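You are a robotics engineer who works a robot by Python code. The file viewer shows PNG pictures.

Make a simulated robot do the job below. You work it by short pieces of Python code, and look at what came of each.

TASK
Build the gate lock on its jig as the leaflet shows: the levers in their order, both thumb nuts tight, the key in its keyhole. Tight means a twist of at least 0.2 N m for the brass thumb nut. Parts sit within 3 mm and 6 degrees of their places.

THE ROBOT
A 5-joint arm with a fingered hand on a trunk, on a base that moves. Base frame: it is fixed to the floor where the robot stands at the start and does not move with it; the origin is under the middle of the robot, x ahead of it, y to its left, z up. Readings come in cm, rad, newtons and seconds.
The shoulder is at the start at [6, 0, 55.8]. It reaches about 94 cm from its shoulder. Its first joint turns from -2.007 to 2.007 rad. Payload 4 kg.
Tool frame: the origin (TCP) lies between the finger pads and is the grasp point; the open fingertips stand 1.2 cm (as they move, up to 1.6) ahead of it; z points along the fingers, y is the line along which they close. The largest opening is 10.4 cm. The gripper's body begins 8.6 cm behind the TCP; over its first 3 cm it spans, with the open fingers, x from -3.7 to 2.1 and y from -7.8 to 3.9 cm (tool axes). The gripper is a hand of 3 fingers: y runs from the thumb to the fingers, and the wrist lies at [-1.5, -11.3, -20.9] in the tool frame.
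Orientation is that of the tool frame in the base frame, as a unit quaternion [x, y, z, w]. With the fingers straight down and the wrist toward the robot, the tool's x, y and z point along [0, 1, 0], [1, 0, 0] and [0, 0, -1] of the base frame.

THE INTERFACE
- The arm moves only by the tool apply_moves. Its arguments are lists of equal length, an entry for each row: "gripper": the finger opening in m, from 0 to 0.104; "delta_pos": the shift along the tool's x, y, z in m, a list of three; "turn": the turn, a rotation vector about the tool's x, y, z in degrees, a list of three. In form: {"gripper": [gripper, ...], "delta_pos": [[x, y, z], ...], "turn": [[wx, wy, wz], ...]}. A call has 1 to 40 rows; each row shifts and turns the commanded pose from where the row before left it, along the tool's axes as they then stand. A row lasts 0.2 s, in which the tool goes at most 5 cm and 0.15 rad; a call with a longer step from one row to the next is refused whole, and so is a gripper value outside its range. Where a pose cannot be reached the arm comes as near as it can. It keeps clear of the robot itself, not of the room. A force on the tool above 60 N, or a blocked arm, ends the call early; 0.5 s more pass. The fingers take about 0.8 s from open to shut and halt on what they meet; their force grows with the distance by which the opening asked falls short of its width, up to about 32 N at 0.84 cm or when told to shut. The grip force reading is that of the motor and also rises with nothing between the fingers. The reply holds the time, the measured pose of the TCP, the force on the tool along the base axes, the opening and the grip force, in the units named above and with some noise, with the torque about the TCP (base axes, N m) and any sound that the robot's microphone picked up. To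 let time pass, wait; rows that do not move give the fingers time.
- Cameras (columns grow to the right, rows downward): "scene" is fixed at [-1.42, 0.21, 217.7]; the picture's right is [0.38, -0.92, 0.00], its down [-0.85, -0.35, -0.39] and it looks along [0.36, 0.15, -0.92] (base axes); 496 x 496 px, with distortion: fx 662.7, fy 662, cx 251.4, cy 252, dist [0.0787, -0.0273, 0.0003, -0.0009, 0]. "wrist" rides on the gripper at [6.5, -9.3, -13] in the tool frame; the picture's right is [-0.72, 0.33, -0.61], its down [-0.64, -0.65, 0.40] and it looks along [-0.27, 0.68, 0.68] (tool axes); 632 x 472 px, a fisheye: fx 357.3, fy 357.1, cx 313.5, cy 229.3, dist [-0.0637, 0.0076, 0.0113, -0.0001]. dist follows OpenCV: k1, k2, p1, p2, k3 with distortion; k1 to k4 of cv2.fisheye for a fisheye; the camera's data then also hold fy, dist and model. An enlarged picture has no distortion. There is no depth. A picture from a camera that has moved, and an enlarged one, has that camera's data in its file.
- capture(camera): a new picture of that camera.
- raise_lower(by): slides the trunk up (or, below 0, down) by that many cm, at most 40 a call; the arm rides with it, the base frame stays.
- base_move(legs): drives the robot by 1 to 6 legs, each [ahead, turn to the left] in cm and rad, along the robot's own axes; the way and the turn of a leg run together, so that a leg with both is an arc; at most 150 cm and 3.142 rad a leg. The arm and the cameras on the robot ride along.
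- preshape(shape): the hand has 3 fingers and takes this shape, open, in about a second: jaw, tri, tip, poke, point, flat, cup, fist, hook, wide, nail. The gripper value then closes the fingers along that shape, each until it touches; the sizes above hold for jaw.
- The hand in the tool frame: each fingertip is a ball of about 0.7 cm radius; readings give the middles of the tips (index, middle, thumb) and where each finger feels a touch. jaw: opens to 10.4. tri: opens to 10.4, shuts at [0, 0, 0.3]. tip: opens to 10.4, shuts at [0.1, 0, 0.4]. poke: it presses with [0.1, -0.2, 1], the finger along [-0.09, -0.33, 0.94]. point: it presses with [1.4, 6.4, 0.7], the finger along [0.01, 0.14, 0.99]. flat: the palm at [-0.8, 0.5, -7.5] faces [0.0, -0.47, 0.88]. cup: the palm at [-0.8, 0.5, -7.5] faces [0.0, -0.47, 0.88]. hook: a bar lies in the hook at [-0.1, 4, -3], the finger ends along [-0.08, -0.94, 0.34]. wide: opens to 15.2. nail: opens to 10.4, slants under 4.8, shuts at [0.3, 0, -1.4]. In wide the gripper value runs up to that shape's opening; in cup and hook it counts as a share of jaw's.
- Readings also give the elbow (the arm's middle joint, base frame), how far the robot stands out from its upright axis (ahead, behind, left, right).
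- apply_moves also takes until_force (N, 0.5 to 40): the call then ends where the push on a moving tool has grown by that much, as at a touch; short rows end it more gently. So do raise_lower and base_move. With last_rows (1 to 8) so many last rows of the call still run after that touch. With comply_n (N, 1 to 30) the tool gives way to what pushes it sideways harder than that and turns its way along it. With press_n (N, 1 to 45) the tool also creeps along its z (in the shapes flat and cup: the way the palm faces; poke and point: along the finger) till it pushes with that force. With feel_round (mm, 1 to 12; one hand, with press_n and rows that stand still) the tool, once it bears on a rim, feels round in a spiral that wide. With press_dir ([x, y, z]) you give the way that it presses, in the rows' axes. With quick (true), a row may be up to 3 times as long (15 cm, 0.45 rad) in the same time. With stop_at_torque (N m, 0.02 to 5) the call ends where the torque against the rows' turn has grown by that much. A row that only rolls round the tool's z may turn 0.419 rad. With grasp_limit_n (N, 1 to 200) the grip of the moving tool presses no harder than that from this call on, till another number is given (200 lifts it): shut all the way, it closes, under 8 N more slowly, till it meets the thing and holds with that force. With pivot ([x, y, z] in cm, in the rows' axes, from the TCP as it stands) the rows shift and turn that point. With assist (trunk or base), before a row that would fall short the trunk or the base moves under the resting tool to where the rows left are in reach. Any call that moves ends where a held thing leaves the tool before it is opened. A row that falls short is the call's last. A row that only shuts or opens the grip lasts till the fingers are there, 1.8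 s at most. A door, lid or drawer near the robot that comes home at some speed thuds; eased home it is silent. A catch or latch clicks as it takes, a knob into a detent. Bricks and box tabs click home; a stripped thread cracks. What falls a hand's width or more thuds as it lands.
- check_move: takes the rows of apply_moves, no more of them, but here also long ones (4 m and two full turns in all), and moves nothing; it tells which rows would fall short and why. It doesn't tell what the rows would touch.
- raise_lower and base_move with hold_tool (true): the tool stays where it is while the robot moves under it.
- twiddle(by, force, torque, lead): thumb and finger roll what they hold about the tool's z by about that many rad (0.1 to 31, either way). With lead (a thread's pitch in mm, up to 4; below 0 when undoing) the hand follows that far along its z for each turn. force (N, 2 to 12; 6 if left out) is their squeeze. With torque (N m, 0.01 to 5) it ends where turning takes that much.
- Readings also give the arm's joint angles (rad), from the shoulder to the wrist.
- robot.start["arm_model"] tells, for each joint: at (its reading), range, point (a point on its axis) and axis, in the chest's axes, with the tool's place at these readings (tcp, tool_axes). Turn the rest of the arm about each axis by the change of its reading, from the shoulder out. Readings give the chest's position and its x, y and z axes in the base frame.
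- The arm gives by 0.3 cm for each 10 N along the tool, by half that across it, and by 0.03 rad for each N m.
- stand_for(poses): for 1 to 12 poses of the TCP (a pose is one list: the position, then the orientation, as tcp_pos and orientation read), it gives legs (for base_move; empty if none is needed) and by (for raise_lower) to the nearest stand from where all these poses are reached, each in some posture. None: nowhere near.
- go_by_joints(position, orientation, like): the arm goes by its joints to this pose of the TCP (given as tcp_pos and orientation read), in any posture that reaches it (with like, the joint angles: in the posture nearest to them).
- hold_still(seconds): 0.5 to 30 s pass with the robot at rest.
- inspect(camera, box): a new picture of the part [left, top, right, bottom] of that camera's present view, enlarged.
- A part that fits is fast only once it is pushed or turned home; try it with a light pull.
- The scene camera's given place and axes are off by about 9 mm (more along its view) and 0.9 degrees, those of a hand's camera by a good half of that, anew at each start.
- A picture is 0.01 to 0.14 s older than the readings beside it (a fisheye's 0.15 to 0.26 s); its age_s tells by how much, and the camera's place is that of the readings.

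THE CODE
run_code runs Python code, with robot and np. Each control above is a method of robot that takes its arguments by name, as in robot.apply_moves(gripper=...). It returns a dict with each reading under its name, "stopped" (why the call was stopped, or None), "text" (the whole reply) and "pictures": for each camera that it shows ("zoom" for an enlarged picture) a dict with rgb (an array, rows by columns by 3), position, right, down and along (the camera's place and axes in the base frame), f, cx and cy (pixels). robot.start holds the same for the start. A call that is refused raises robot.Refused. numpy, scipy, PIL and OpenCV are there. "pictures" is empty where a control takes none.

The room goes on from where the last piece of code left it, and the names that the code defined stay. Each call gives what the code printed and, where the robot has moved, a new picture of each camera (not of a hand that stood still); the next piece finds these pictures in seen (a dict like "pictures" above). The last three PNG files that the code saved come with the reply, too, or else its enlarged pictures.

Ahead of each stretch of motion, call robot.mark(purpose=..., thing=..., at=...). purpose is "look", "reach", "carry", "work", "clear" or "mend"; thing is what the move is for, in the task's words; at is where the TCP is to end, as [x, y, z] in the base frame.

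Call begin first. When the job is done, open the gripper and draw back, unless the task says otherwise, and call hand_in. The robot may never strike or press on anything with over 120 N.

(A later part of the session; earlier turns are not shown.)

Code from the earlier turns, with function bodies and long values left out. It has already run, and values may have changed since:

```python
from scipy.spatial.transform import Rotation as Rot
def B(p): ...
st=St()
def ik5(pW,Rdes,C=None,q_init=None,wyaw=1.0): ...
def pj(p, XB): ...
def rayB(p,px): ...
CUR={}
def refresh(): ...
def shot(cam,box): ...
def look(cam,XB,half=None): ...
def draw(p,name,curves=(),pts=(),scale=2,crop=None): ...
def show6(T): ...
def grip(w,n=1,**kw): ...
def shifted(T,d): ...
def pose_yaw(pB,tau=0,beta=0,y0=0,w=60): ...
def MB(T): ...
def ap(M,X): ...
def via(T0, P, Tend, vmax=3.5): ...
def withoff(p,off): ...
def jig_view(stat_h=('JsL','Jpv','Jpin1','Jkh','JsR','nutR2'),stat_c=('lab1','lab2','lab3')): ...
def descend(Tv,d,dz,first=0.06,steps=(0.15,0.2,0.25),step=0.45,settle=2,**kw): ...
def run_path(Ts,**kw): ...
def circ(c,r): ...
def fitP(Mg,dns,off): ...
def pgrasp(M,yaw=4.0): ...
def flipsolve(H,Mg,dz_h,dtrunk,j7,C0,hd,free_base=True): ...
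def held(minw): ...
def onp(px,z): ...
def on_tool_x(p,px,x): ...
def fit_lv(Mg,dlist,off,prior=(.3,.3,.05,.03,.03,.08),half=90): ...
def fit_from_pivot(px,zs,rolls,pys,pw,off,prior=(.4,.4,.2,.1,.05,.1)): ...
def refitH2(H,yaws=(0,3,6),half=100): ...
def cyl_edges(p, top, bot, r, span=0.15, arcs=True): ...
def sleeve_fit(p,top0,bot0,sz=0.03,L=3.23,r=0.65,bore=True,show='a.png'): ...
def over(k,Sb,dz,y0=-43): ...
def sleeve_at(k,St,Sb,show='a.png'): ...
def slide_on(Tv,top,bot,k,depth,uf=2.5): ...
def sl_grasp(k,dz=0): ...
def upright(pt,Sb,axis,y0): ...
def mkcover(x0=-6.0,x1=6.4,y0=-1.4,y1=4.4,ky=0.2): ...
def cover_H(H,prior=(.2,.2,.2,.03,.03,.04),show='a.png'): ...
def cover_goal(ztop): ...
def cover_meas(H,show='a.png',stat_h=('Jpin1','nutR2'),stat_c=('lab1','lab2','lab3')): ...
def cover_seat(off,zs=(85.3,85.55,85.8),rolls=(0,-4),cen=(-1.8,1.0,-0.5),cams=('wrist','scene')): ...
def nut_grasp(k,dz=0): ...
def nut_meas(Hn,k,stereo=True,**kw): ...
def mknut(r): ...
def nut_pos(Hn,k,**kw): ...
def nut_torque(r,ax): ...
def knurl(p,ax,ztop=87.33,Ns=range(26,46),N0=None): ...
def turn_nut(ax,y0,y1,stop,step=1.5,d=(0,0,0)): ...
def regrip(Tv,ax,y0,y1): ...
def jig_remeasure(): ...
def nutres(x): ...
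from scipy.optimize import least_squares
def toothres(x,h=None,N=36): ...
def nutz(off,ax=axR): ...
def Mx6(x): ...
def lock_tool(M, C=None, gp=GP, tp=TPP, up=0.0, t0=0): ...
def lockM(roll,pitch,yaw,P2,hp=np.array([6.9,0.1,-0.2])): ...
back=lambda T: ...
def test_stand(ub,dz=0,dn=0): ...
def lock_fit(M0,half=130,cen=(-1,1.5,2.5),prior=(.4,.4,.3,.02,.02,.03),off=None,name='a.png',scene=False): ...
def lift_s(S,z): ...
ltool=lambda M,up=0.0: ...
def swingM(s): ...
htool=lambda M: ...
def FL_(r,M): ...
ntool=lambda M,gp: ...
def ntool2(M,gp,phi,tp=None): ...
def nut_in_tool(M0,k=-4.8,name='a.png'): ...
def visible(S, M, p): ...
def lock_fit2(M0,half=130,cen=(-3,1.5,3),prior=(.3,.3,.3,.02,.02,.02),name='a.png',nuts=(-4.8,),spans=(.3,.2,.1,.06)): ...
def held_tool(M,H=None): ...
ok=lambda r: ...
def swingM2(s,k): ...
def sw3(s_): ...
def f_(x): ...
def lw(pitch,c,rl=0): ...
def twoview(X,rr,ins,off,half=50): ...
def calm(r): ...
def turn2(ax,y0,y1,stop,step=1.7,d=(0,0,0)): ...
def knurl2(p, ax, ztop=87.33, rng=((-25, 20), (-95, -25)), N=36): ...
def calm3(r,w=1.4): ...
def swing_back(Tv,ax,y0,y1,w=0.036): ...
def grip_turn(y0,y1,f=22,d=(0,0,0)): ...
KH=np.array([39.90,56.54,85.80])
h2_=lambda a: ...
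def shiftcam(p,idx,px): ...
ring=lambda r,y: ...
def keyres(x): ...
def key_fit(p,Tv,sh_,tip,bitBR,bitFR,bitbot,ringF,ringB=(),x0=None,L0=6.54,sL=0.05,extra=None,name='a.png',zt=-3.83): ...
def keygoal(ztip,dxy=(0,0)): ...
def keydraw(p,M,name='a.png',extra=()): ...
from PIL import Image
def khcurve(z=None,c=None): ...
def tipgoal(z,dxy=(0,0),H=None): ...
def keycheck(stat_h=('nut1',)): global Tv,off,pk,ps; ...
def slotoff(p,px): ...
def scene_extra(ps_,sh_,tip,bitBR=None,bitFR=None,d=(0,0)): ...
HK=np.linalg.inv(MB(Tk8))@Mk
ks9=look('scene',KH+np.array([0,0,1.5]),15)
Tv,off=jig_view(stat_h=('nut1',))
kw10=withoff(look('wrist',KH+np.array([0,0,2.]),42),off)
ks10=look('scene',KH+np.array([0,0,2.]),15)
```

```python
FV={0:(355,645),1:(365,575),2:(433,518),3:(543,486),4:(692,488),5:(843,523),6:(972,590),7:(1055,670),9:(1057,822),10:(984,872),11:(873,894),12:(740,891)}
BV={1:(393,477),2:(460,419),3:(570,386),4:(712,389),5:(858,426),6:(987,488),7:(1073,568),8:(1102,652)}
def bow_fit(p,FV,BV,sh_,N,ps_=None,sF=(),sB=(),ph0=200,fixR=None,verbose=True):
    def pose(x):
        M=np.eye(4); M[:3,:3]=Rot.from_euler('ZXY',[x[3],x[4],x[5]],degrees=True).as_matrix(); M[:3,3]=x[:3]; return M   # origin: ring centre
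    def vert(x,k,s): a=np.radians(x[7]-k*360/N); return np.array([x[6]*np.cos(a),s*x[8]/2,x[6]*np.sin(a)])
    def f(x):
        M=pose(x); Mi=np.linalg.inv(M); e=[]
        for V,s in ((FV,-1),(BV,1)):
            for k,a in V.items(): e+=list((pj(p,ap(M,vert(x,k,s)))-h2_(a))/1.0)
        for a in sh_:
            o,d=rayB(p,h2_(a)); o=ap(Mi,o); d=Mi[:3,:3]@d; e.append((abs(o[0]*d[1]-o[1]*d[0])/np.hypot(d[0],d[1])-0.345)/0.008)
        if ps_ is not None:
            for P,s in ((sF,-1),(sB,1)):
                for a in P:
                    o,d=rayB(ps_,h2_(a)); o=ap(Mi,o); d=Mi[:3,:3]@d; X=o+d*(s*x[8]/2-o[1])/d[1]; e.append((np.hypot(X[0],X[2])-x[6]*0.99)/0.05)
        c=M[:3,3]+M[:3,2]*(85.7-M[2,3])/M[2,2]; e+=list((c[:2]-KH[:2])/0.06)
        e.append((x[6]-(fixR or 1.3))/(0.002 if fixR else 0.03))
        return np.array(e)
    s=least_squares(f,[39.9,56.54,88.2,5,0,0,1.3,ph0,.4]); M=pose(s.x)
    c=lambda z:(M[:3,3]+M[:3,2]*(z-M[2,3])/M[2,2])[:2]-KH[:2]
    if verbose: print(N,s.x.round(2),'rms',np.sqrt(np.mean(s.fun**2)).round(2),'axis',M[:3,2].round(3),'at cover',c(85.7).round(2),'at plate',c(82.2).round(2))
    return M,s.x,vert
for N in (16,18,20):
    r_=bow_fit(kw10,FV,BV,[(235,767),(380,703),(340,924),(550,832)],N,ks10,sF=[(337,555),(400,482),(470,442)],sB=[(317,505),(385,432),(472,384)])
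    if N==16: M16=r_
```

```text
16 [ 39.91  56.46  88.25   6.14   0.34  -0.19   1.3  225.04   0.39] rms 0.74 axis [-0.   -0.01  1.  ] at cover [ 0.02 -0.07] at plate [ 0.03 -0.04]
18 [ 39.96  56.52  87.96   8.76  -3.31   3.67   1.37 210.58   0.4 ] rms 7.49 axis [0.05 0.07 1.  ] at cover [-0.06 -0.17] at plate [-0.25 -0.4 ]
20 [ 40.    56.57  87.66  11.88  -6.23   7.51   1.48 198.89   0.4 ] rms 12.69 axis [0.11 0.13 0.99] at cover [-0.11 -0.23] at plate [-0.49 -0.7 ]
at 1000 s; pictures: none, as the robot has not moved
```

```python
Mb=M16[0]
def tipsB(Tv): return np.array([ap(MB(Tv),np.array(t)) for t in st.r['fingertips']])
tb=tipsB(Tv); print(tb, np.array([ap(np.linalg.inv(Mb),t) for t in tb]))
gap=ap(np.linalg.inv(Mb),tb[1])[1]-0.2-0.7; print('gap',gap)
robot.mark(purpose='mend',thing='key',at=[float(v) for v in shifted(Tv,[0.05,-gap-0.1,0])[:3,3]])
q,Ta=ik5(Tv[:3,3],Tv[:3,:3],wyaw=1.0); Ta[:3,3]=Tv[:3,3]
d=gap-0.06
Ts=[Ta]+[shifted(Ta,[0.05*s,-d*s,0]) for s in (0.15,0.4,0.65,0.83,0.94,1.0)]
run_path(Ts,settle=2,check=False,until_force=2)
def bowlook(M):
    global Tv,off,kw10,ks10
    Tv,off=jig_view(stat_h=('nut1',))
    kw10=withoff(look('wrist',KH+np.array([0,0,2.]),42),off)
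    x=M16[1]; vert=M16[2]
    draw(kw10,'a.png',curves=[ap(M,np.array([vert(x,k,s) for k in range(17)])) for s in (-1,1)],scale=2)
    tb=tipsB(Tv); print(np.array([ap(np.linalg.inv(M),t) for t in tb]))
bowlook(Mb)
```

```text
[[39.33 58.84 88.57]
 [40.98 58.8  88.62]
 [39.78 54.31 88.27]] [[-0.32  2.43  0.31]
 [ 1.32  2.22  0.36]
 [-0.36 -2.13  0.04]]
gap 1.3192709529007003
t 1002.2 tcpB [39.89 55.27 88.99] ytb [-0.61 -2.02 -4.98] F [ 0.44 -0.06  0.4 ] w 2.86 gf 0.0 base [32.56  4.7 ] 0.05 stop None
    mean force: [-0.05, 0.17, 0.17] | fingertips: [[0.53, 2.22, 0.4], [-1.13, 2.2, 0.41], [0.04, -2.32, 0.32]] | joints allow a turn about the tool's z of: [0.0, 0.0]
  jig ['lab1', 'lab2', 'lab3', 'nut1'] res 0.54 vision [39.84 55.31 88.87 -0.43 -2.1  -4.99] est [39.89 55.13 88.98 -0.49 -2.08 -5.04]
[[-0.45  1.16  0.39]
 [ 1.2   0.95  0.43]
 [-0.48 -3.4   0.12]]
at 1002 s; pictures: scene, wrist, a.png
```

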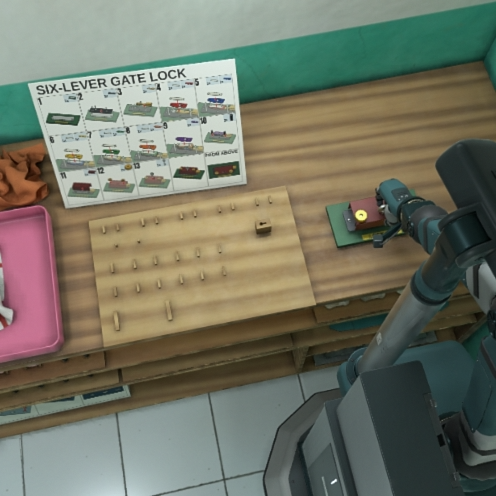

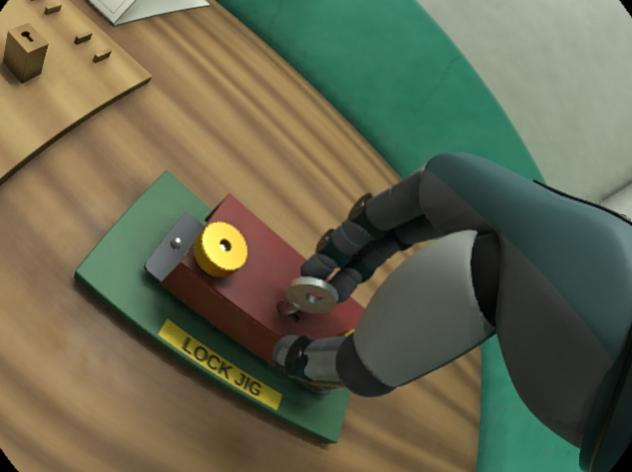

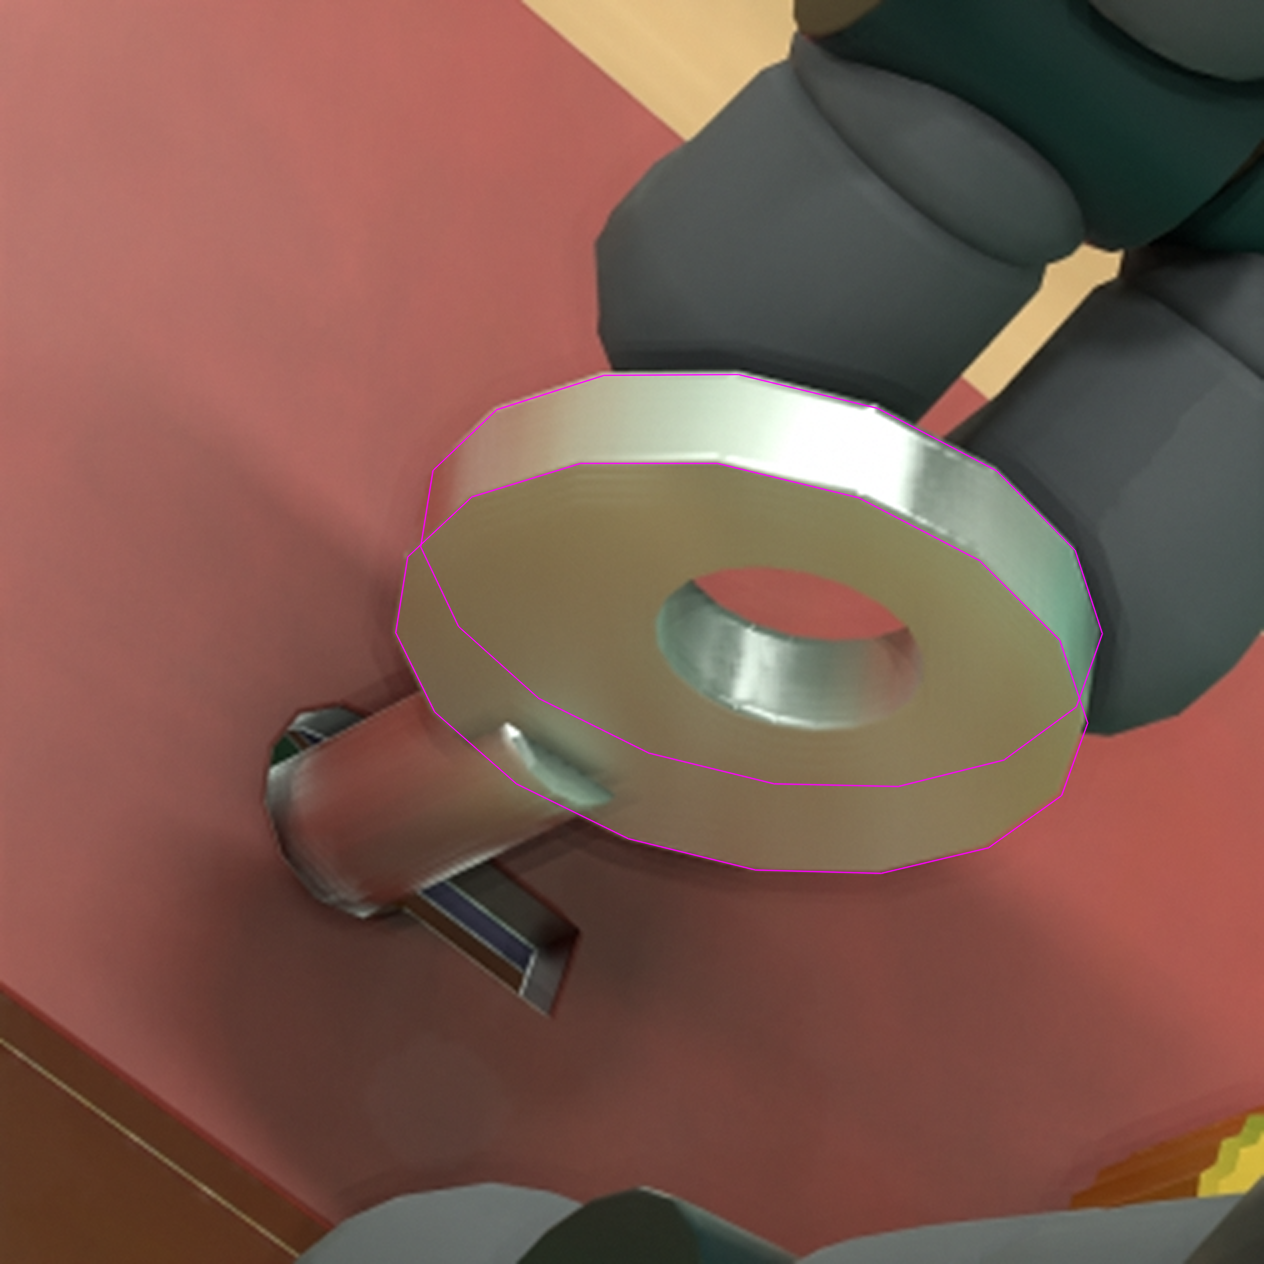

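```python
q,Ta=ik5(Tv[:3,3],Tv[:3,:3],wyaw=1.0); Ta[:3,3]=Tv[:3,3]
Ts=[Ta]+[shifted(Ta,[0,-0.17*s,0]) for s in (0.33,0.66,1.0)]
run_path(Ts,settle=2,check=False)
bowlook(Mb)
```

```text
t 1003.3 tcpB [39.92 55.03 88.96] ytb [-0.61 -2.02 -4.98] F [ 0.16 -0.47 -0.8 ] w 2.86 gf 0.1 base [32.56  4.7 ] 0.05 stop None
    mean force: [0.17, -0.14, 0.04] | fingertips: [[0.53, 2.22, 0.4], [-1.13, 2.2, 0.41], [0.04, -2.32, 0.32]] | joints allow a turn about the tool's z of: [0.0, 0.0]
  jig ['lab1', 'lab2', 'lab3', 'nut1'] res 0.77 vision [39.87 55.14 88.82 -0.44 -2.07 -4.91] est [39.92 55.01 88.93 -0.54 -2.08 -5.04]
[[-0.43  0.99  0.34]
 [ 1.21  0.78  0.38]
 [-0.47 -3.57  0.07]]
at 1003 s; pictures: scene, wrist, a.png
```

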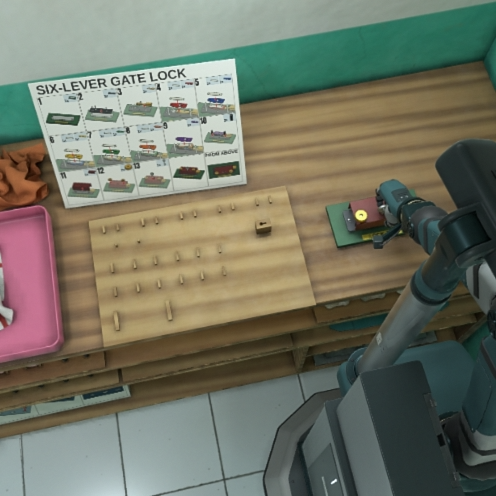

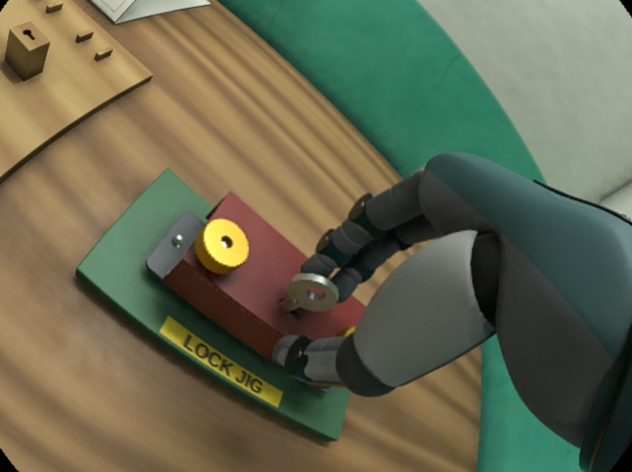

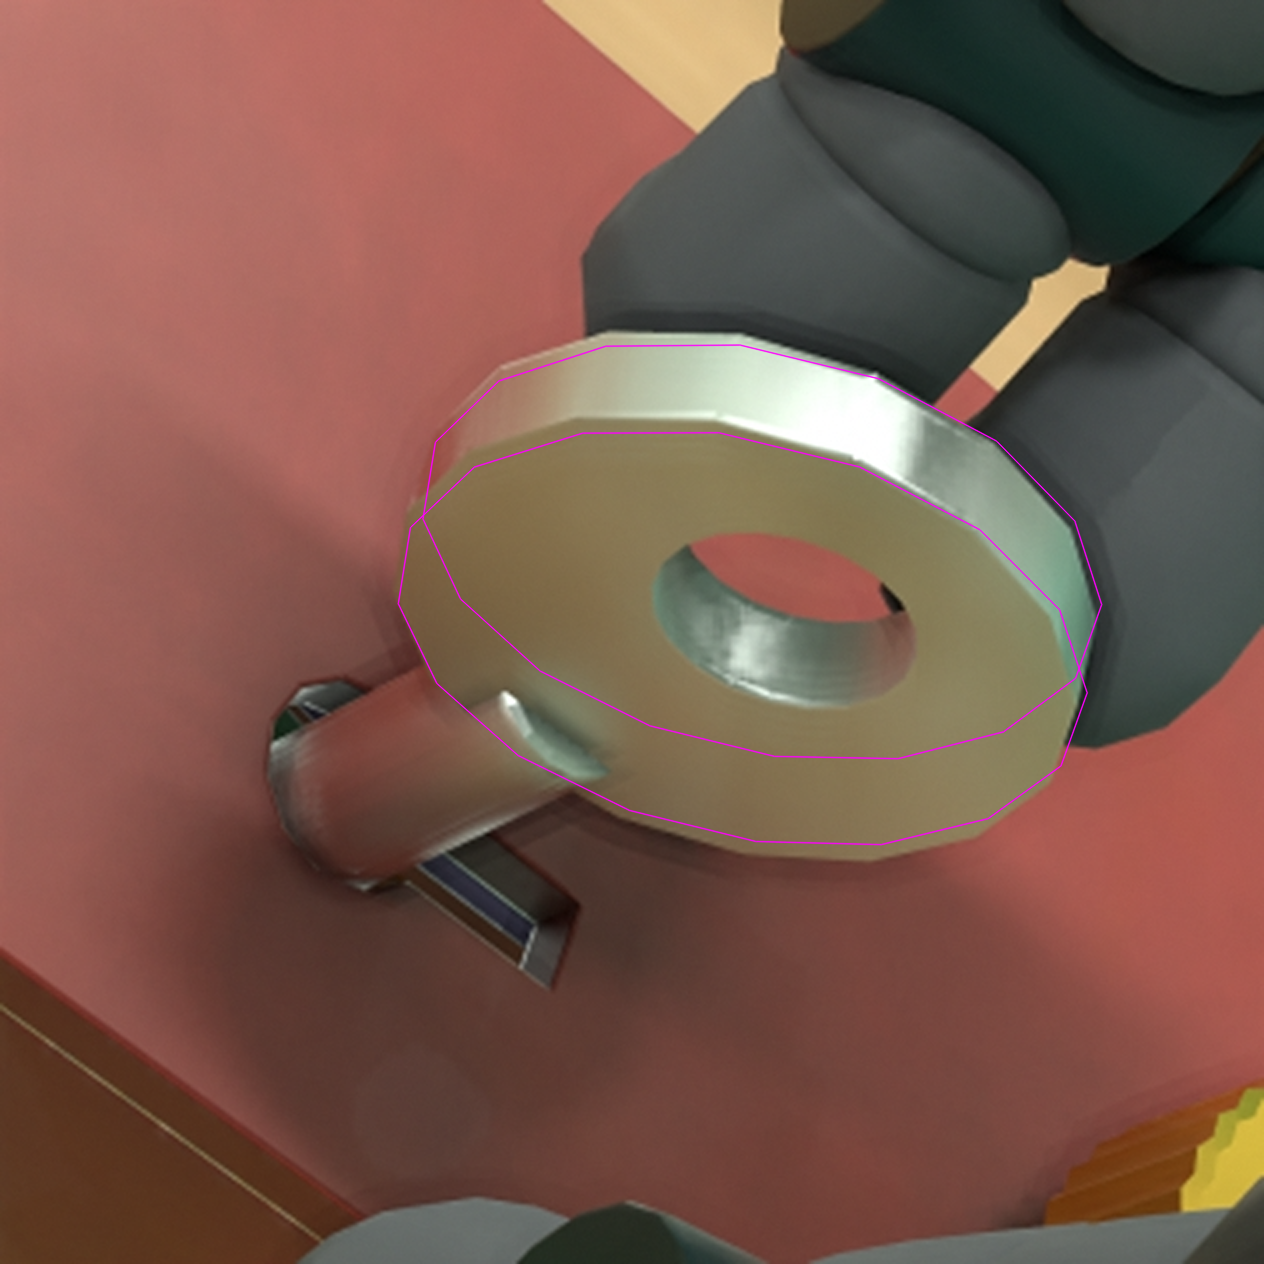

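```python
FV2={2:(474,452),3:(579,419),4:(717,420),5:(854,461),6:(972,535),9:(1050,783),10:(978,836),11:(873,860),12:(750,853)}
BV2={2:(501,368),3:(606,332),4:(740,334),5:(875,374),6:(992,445),7:(1069,531)}
Mb2,xb2,_=bow_fit(kw10,FV2,BV2,[(272,742),(420,669),(376,886),(573,796)],16,ph0=225,fixR=1.3)
draw(kw10,'a.png',curves=[ap(Mb2,np.array([M16[2](xb2,k,s) for k in range(17)])) for s in (-1,1)]+khcurve(),scale=2)
```

```text
16 [ 39.91  56.46  88.23   2.62   0.58  -0.39   1.3  225.06   0.4 ] rms 0.84 axis [-0.01 -0.01  1.  ] at cover [ 0.03 -0.05] at plate [ 0.05 -0.02]
at 1003 s; pictures: a.png
```

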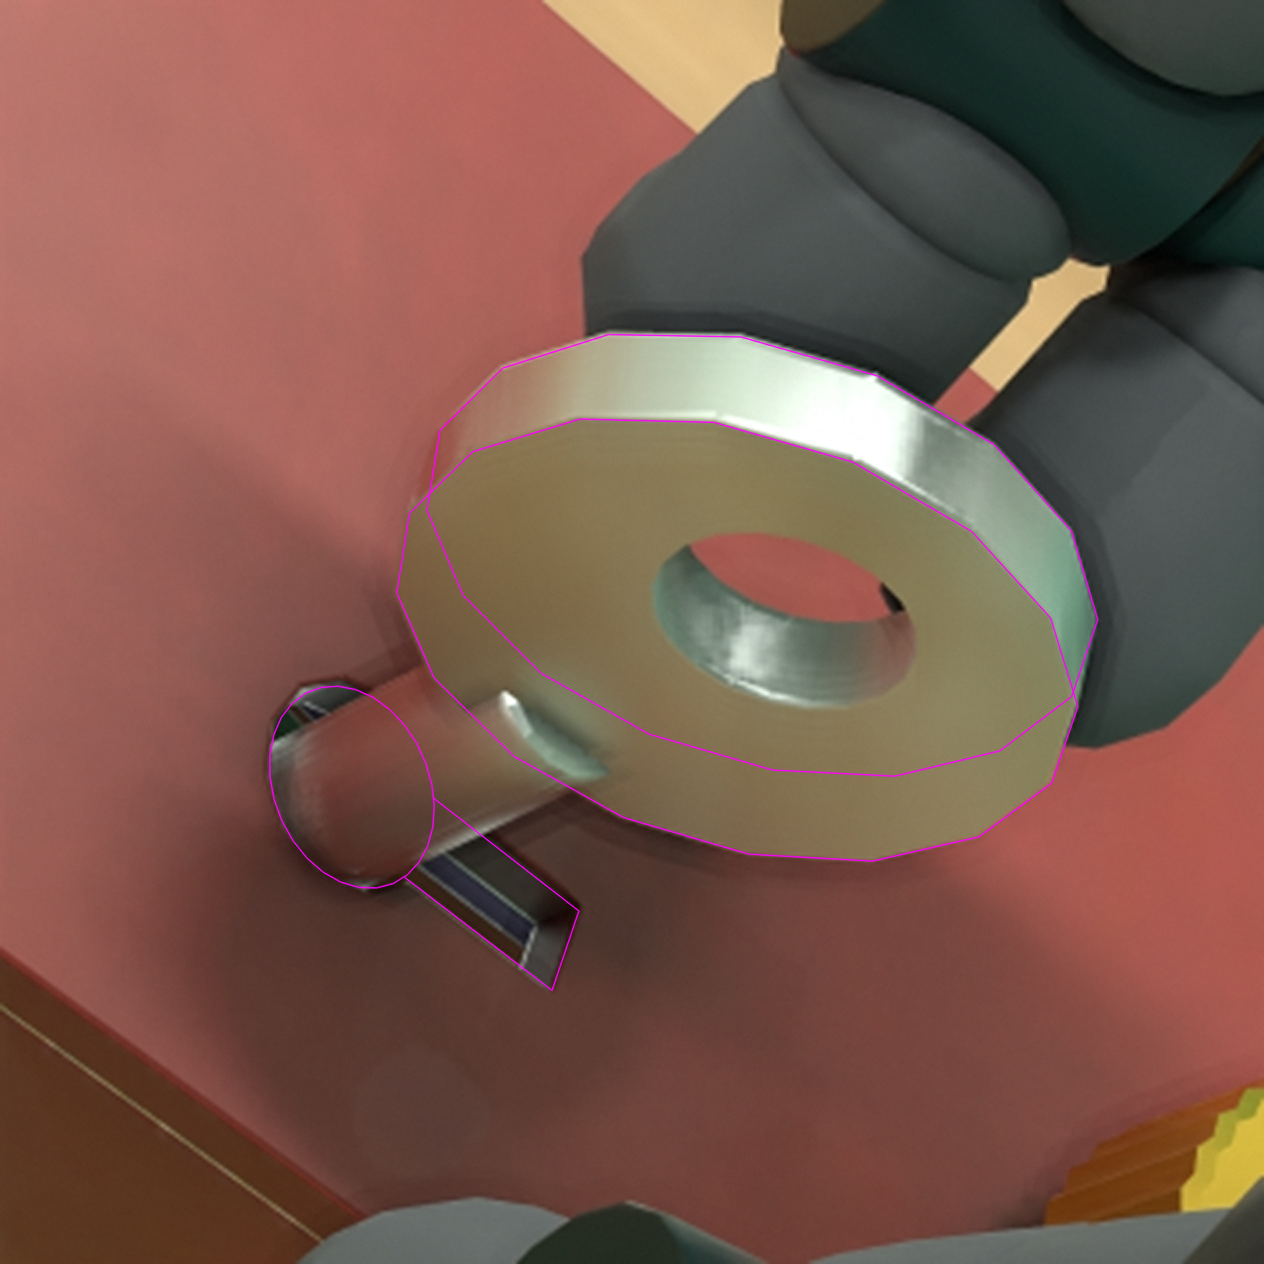

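```python
q,Ta=ik5(Tv[:3,3],Tv[:3,:3],wyaw=1.0); Ta[:3,3]=Tv[:3,3]
p0=B(Ta[:3,3])
Tend=pose_yaw(np.array([46.,53.,104.]),tau=0,beta=-5,y0=-8)
Ts=via(Ta,[p0+[0,0.5,0.25],p0+[0,0.8,1.5],p0+[0.3,0.7,5.0]],Tend,vmax=2.5)
print(len(Ts)); print([B(T[:3,3]).round(1).tolist() for T in Ts]); print(show6(Tend))
```

```text
11
[[39.9, 55.1, 88.8], [39.9, 55.7, 89.1], [39.9, 55.9, 90.0], [39.9, 55.9, 91.4], [40.1, 55.9, 93.1], [40.4, 55.7, 95.0], [41.2, 55.4, 97.0], [42.3, 54.8, 99.0], [43.6, 54.2, 100.9], [44.9, 53.6, 102.6], [46.0, 53.0, 104.0]]
[ 46.    53.   104.   -10.54  -0.    -5.  ]
at 1003 s; pictures: none, as the robot has not moved
```

```python
robot.mark(purpose='clear',thing='key',at=[float(v) for v in Tend[:3,3]])
g=[0.036,0.044,0.052,0.06,0.068,0.075,0.08,0.08,0.08,0.08]
run_path(Ts,grip=g)
Tv,off=jig_view(stat_h=('nut1',))
kw11=withoff(look('wrist',KH+np.array([0,0,1.8]),22),off)
draw(kw11,'a.png',curves=[ap(Mb2,np.array([M16[2](xb2,k,s) for k in range(17)])) for s in (-1,1)]+khcurve(),scale=2)
pl=withoff(look('wrist',np.array([40,57,84.]),75),off); draw(pl,'b.png',curves=[],scale=2)
ps=look('scene',np.array([40,57,84.]),55); draw(ps,'c.png',curves=[],scale=2)
```

```text
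t 1005.8 tcpB [ 45.86  52.81 104.27] ytb [-10.42  -0.03  -4.8 ] F [ 0.3  -0.09 -0.7 ] w 8.35 gf 0.0 base [32.56  4.7 ] 0.05 stop None
    fingertips: [[0.6, 4.7, 0.41], [-1.12, 4.69, 0.41], [-0.03, -4.75, 0.3]] | joints allow a turn about the tool's z of: [0.0, 0.0]
  jig ['lab1', 'lab2', 'lab3', 'nut1'] res 0.29 vision [ 45.73  52.99 104.17 -10.34   0.01  -4.92] est [ 45.88  52.84 104.25 -10.41  -0.    -4.91]
at 1006 s; pictures: scene, wrist, a.png, b.png, c.png
```

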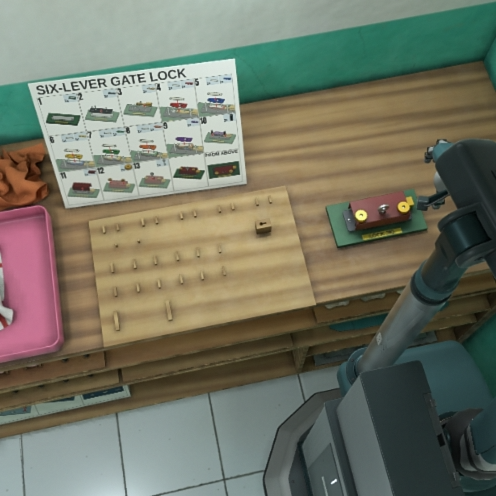

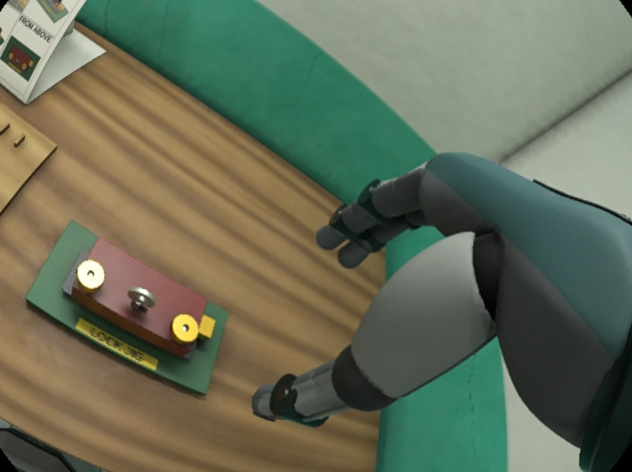

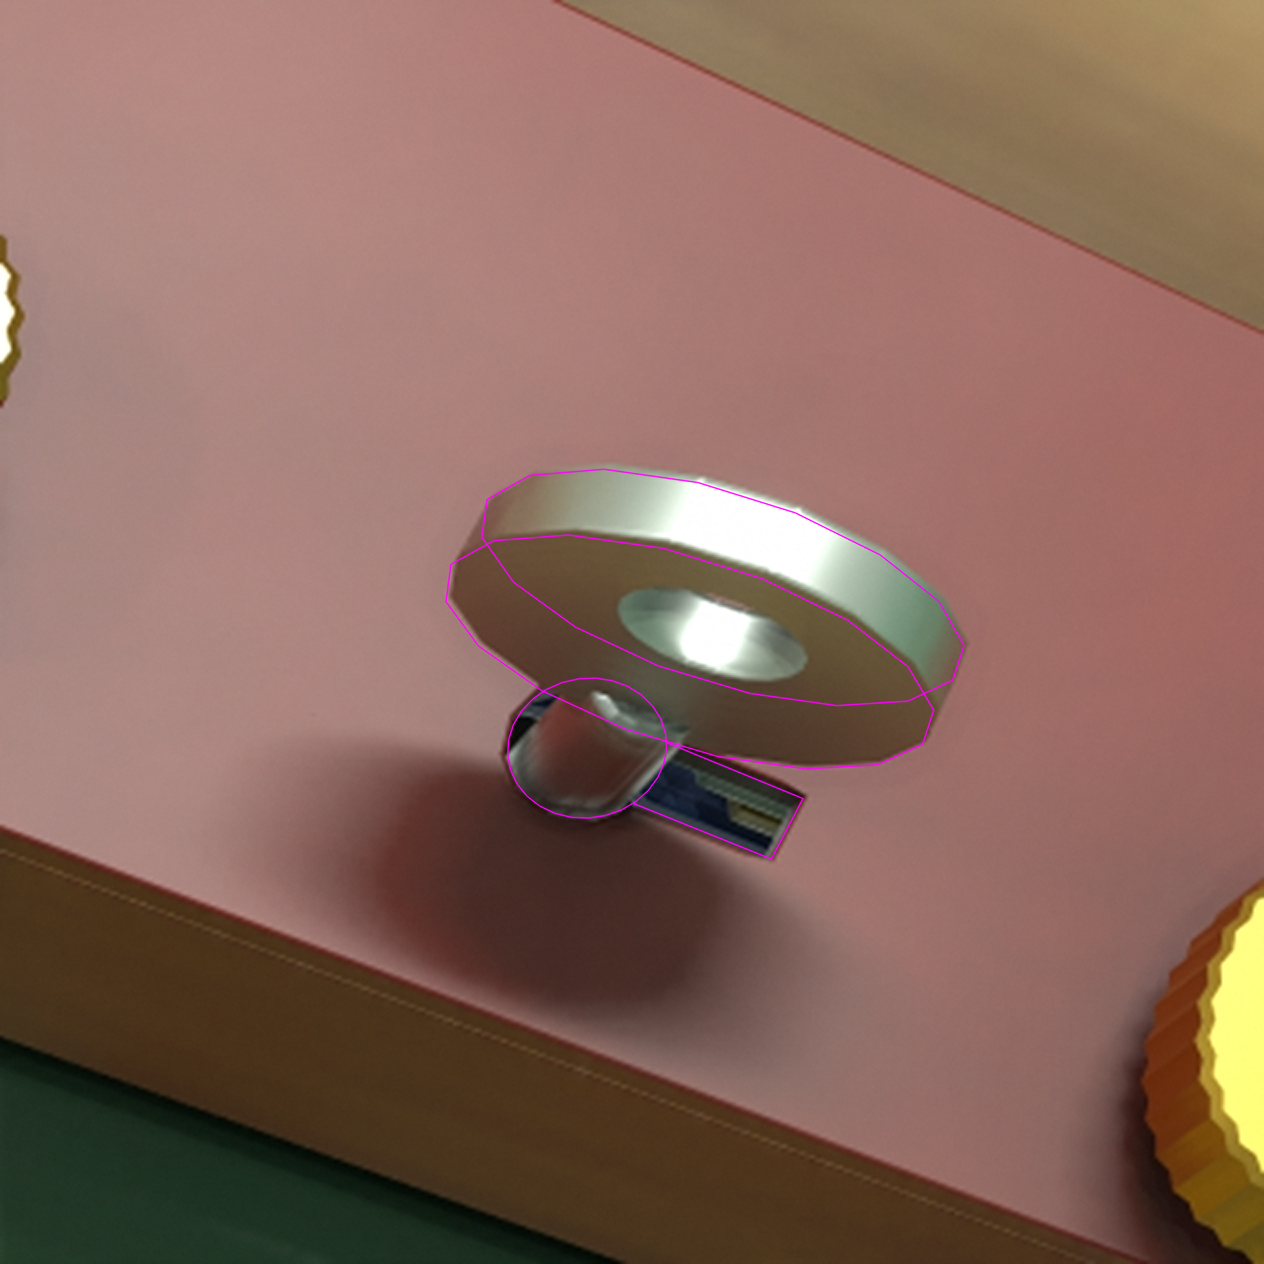

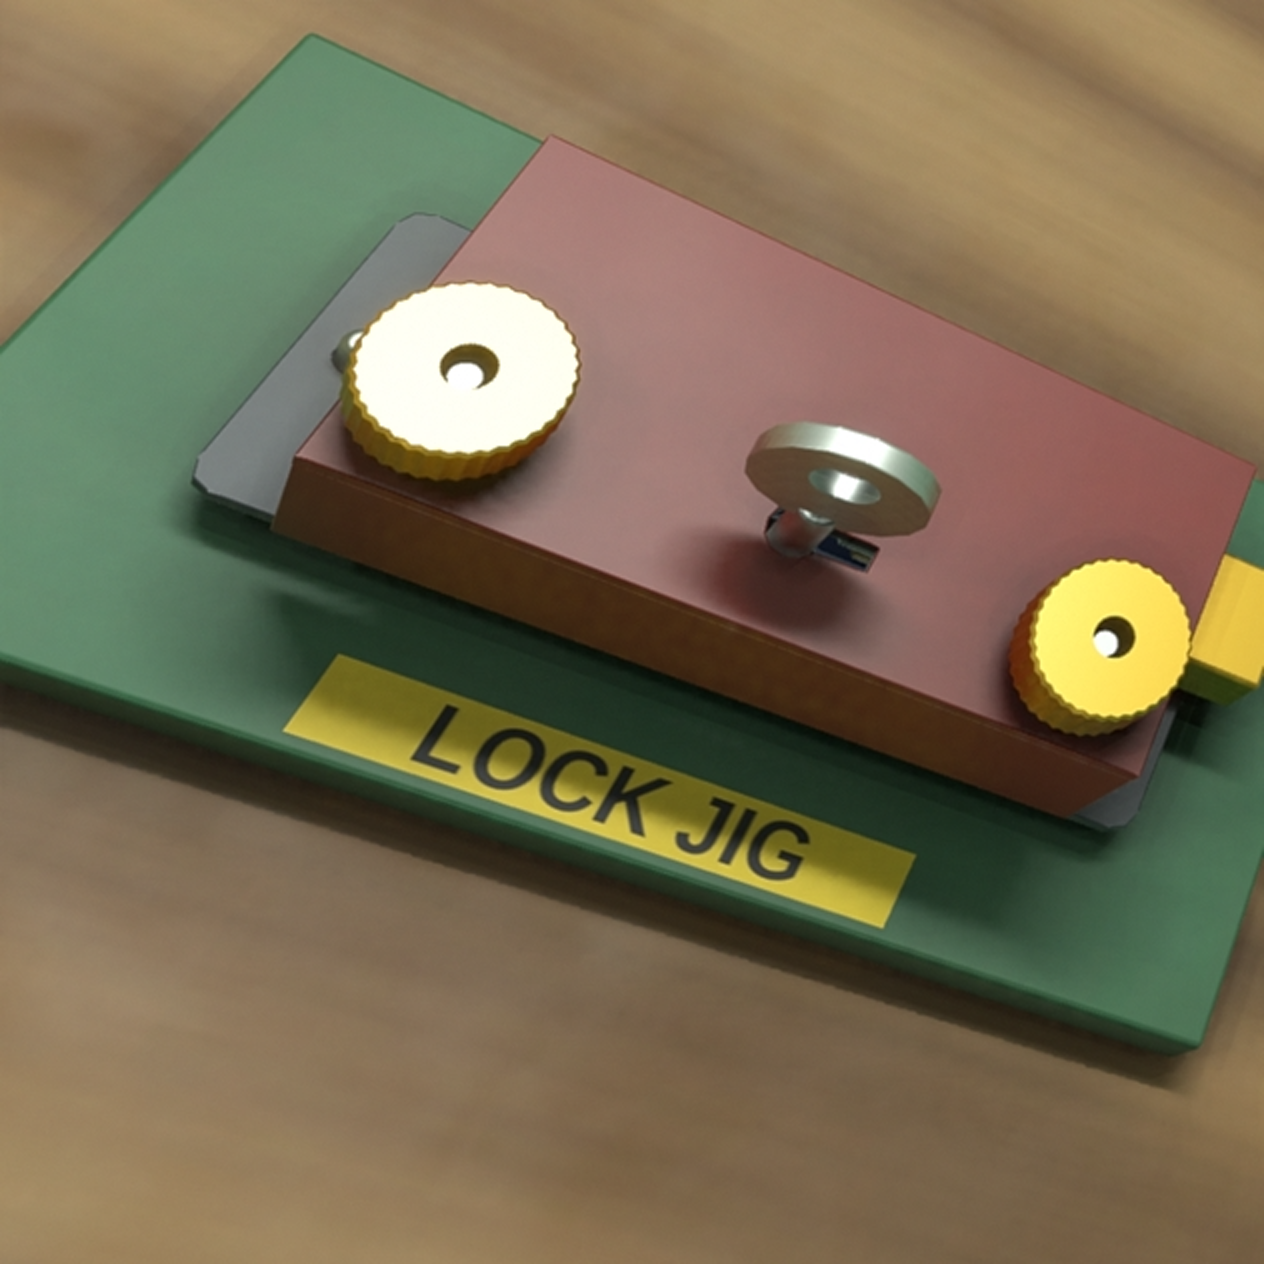

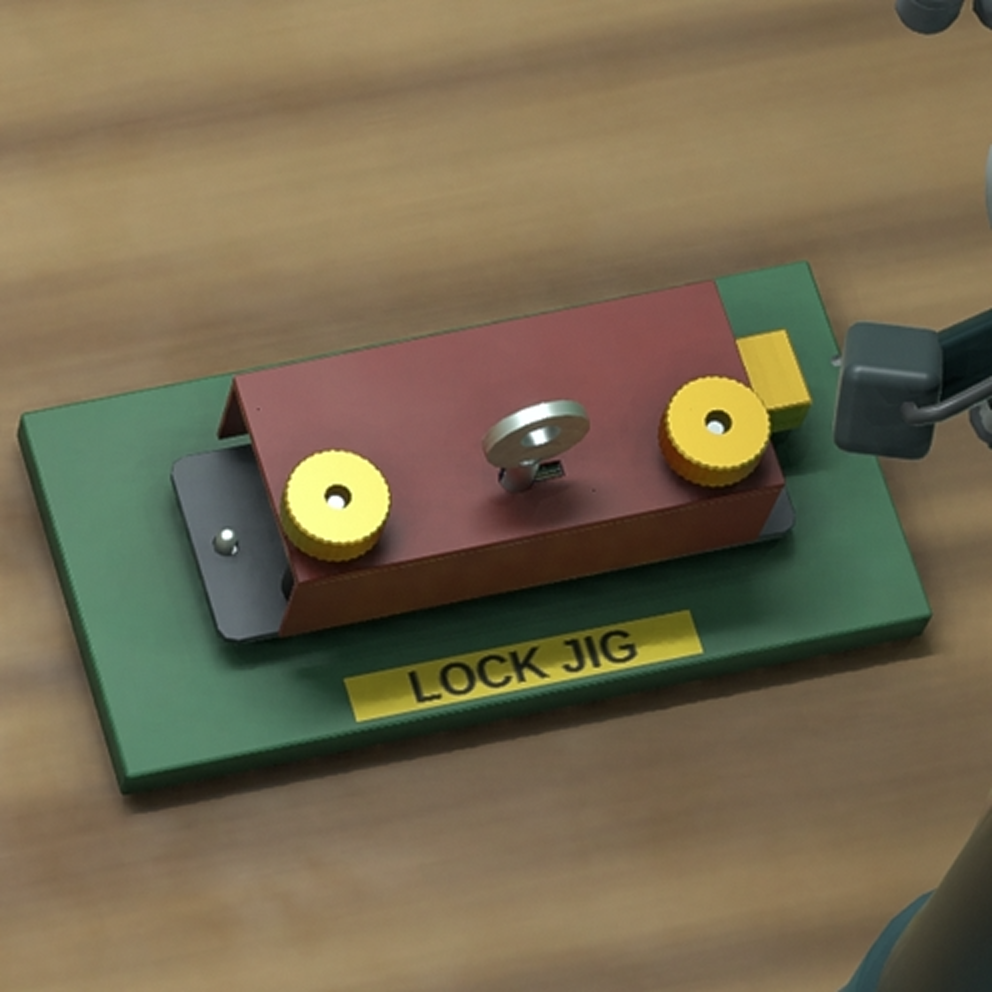

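```python
p1=shot('scene',[165,145,245,205]); draw(p1,'a.png',curves=[],scale=2)
p2=shot('scene',[130,155,190,205]); draw(p2,'b.png',curves=[],scale=2)
refresh()
s0=robot.start['pictures']['scene']['rgb']; s1=CUR['scene']['rgb']
Image.fromarray(np.hstack([s0,s1])).resize((1984,992)).save('c.png')
```

```text
at 1006 s; pictures: a.png, b.png, c.png
```

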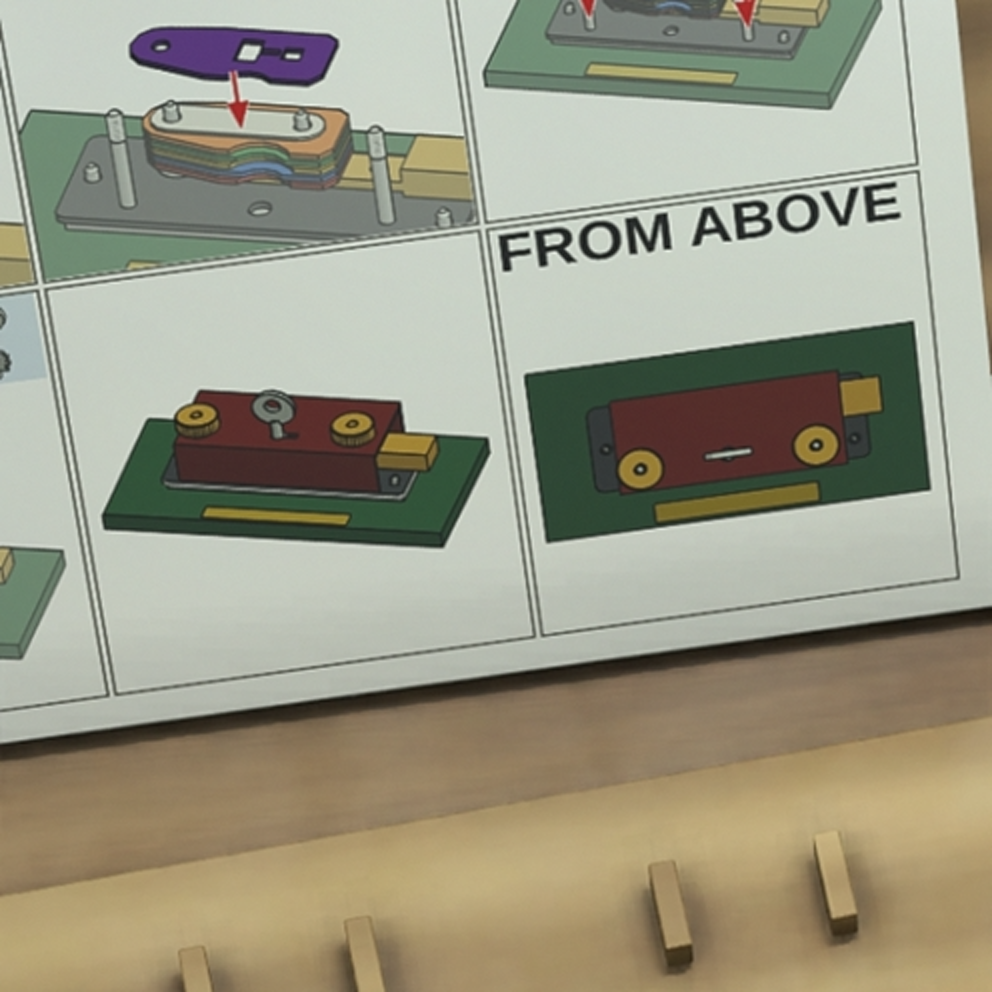

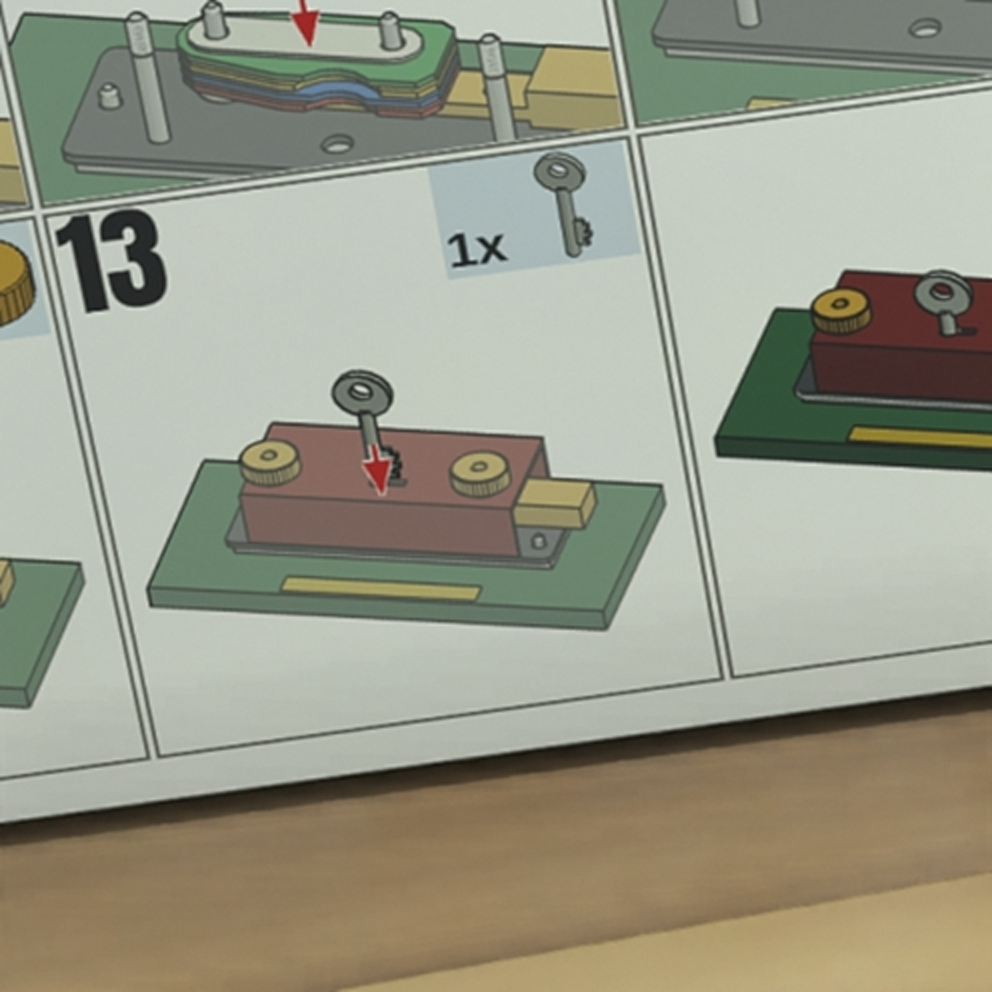

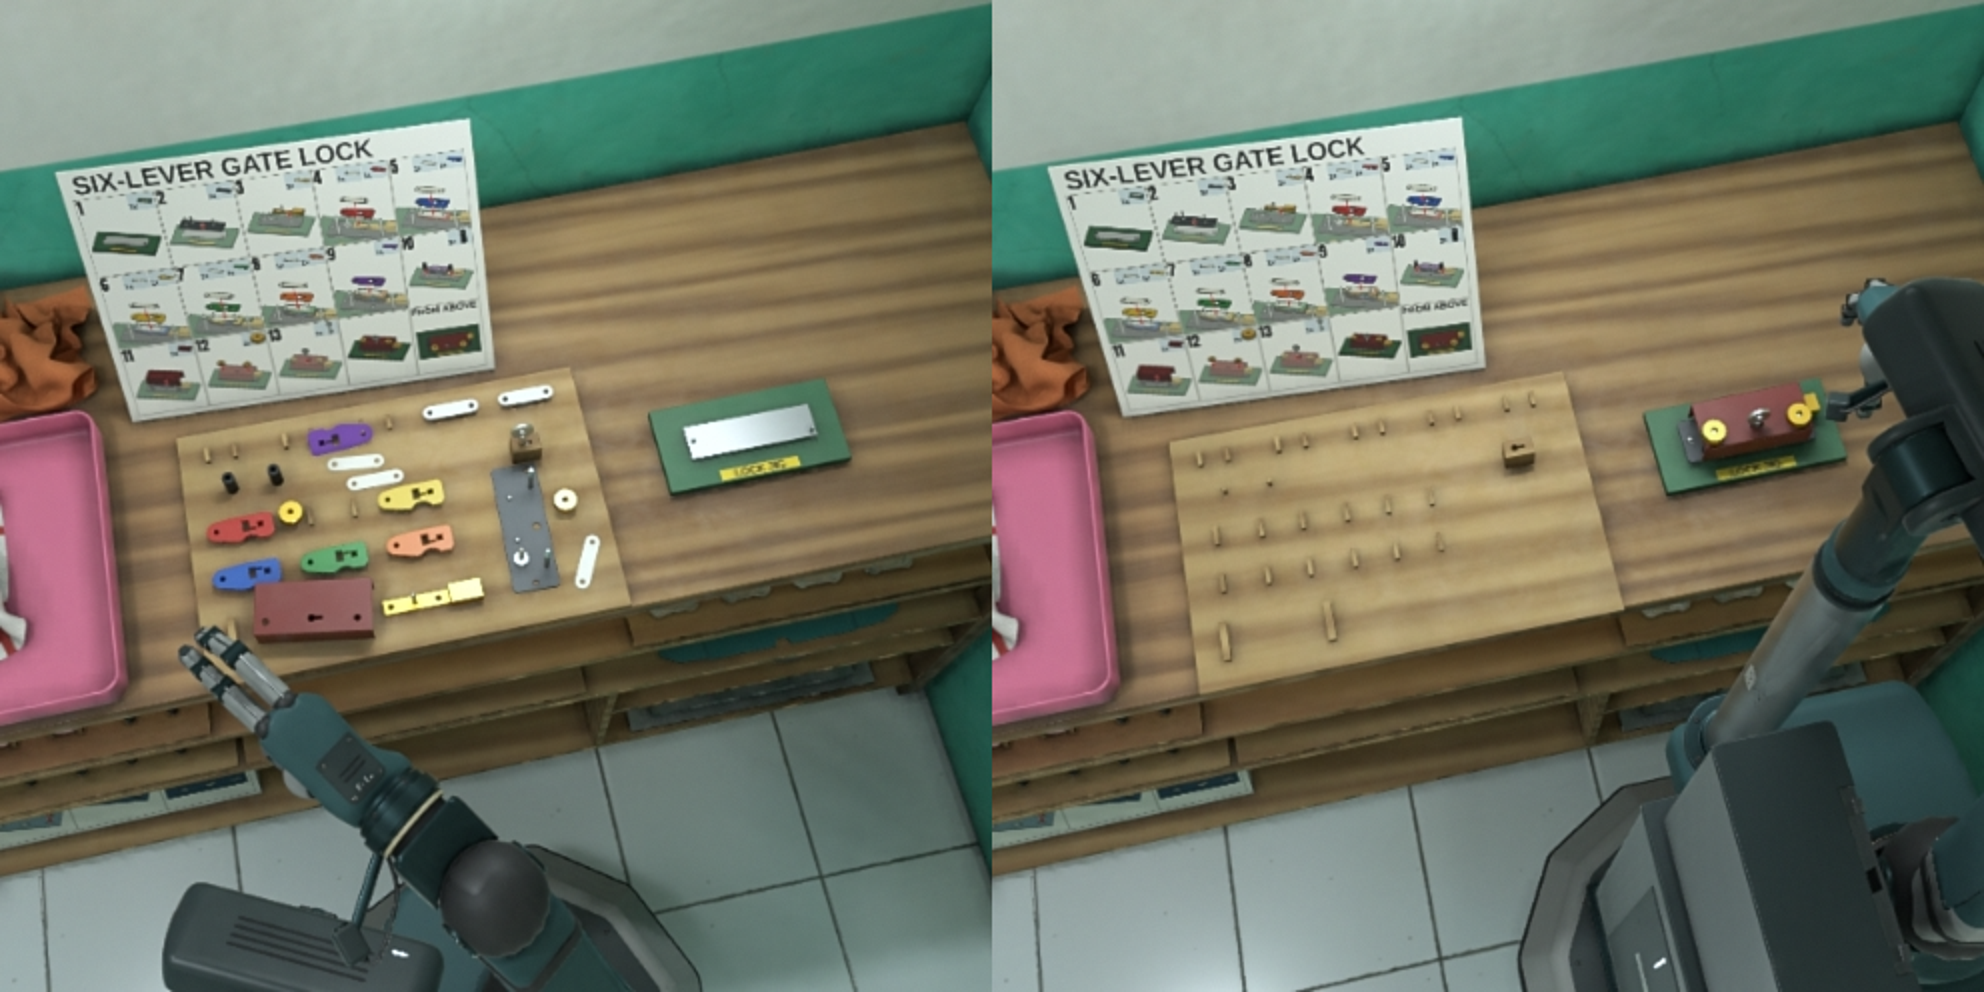

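Request:
hand_in()

```text
Handed in.
```

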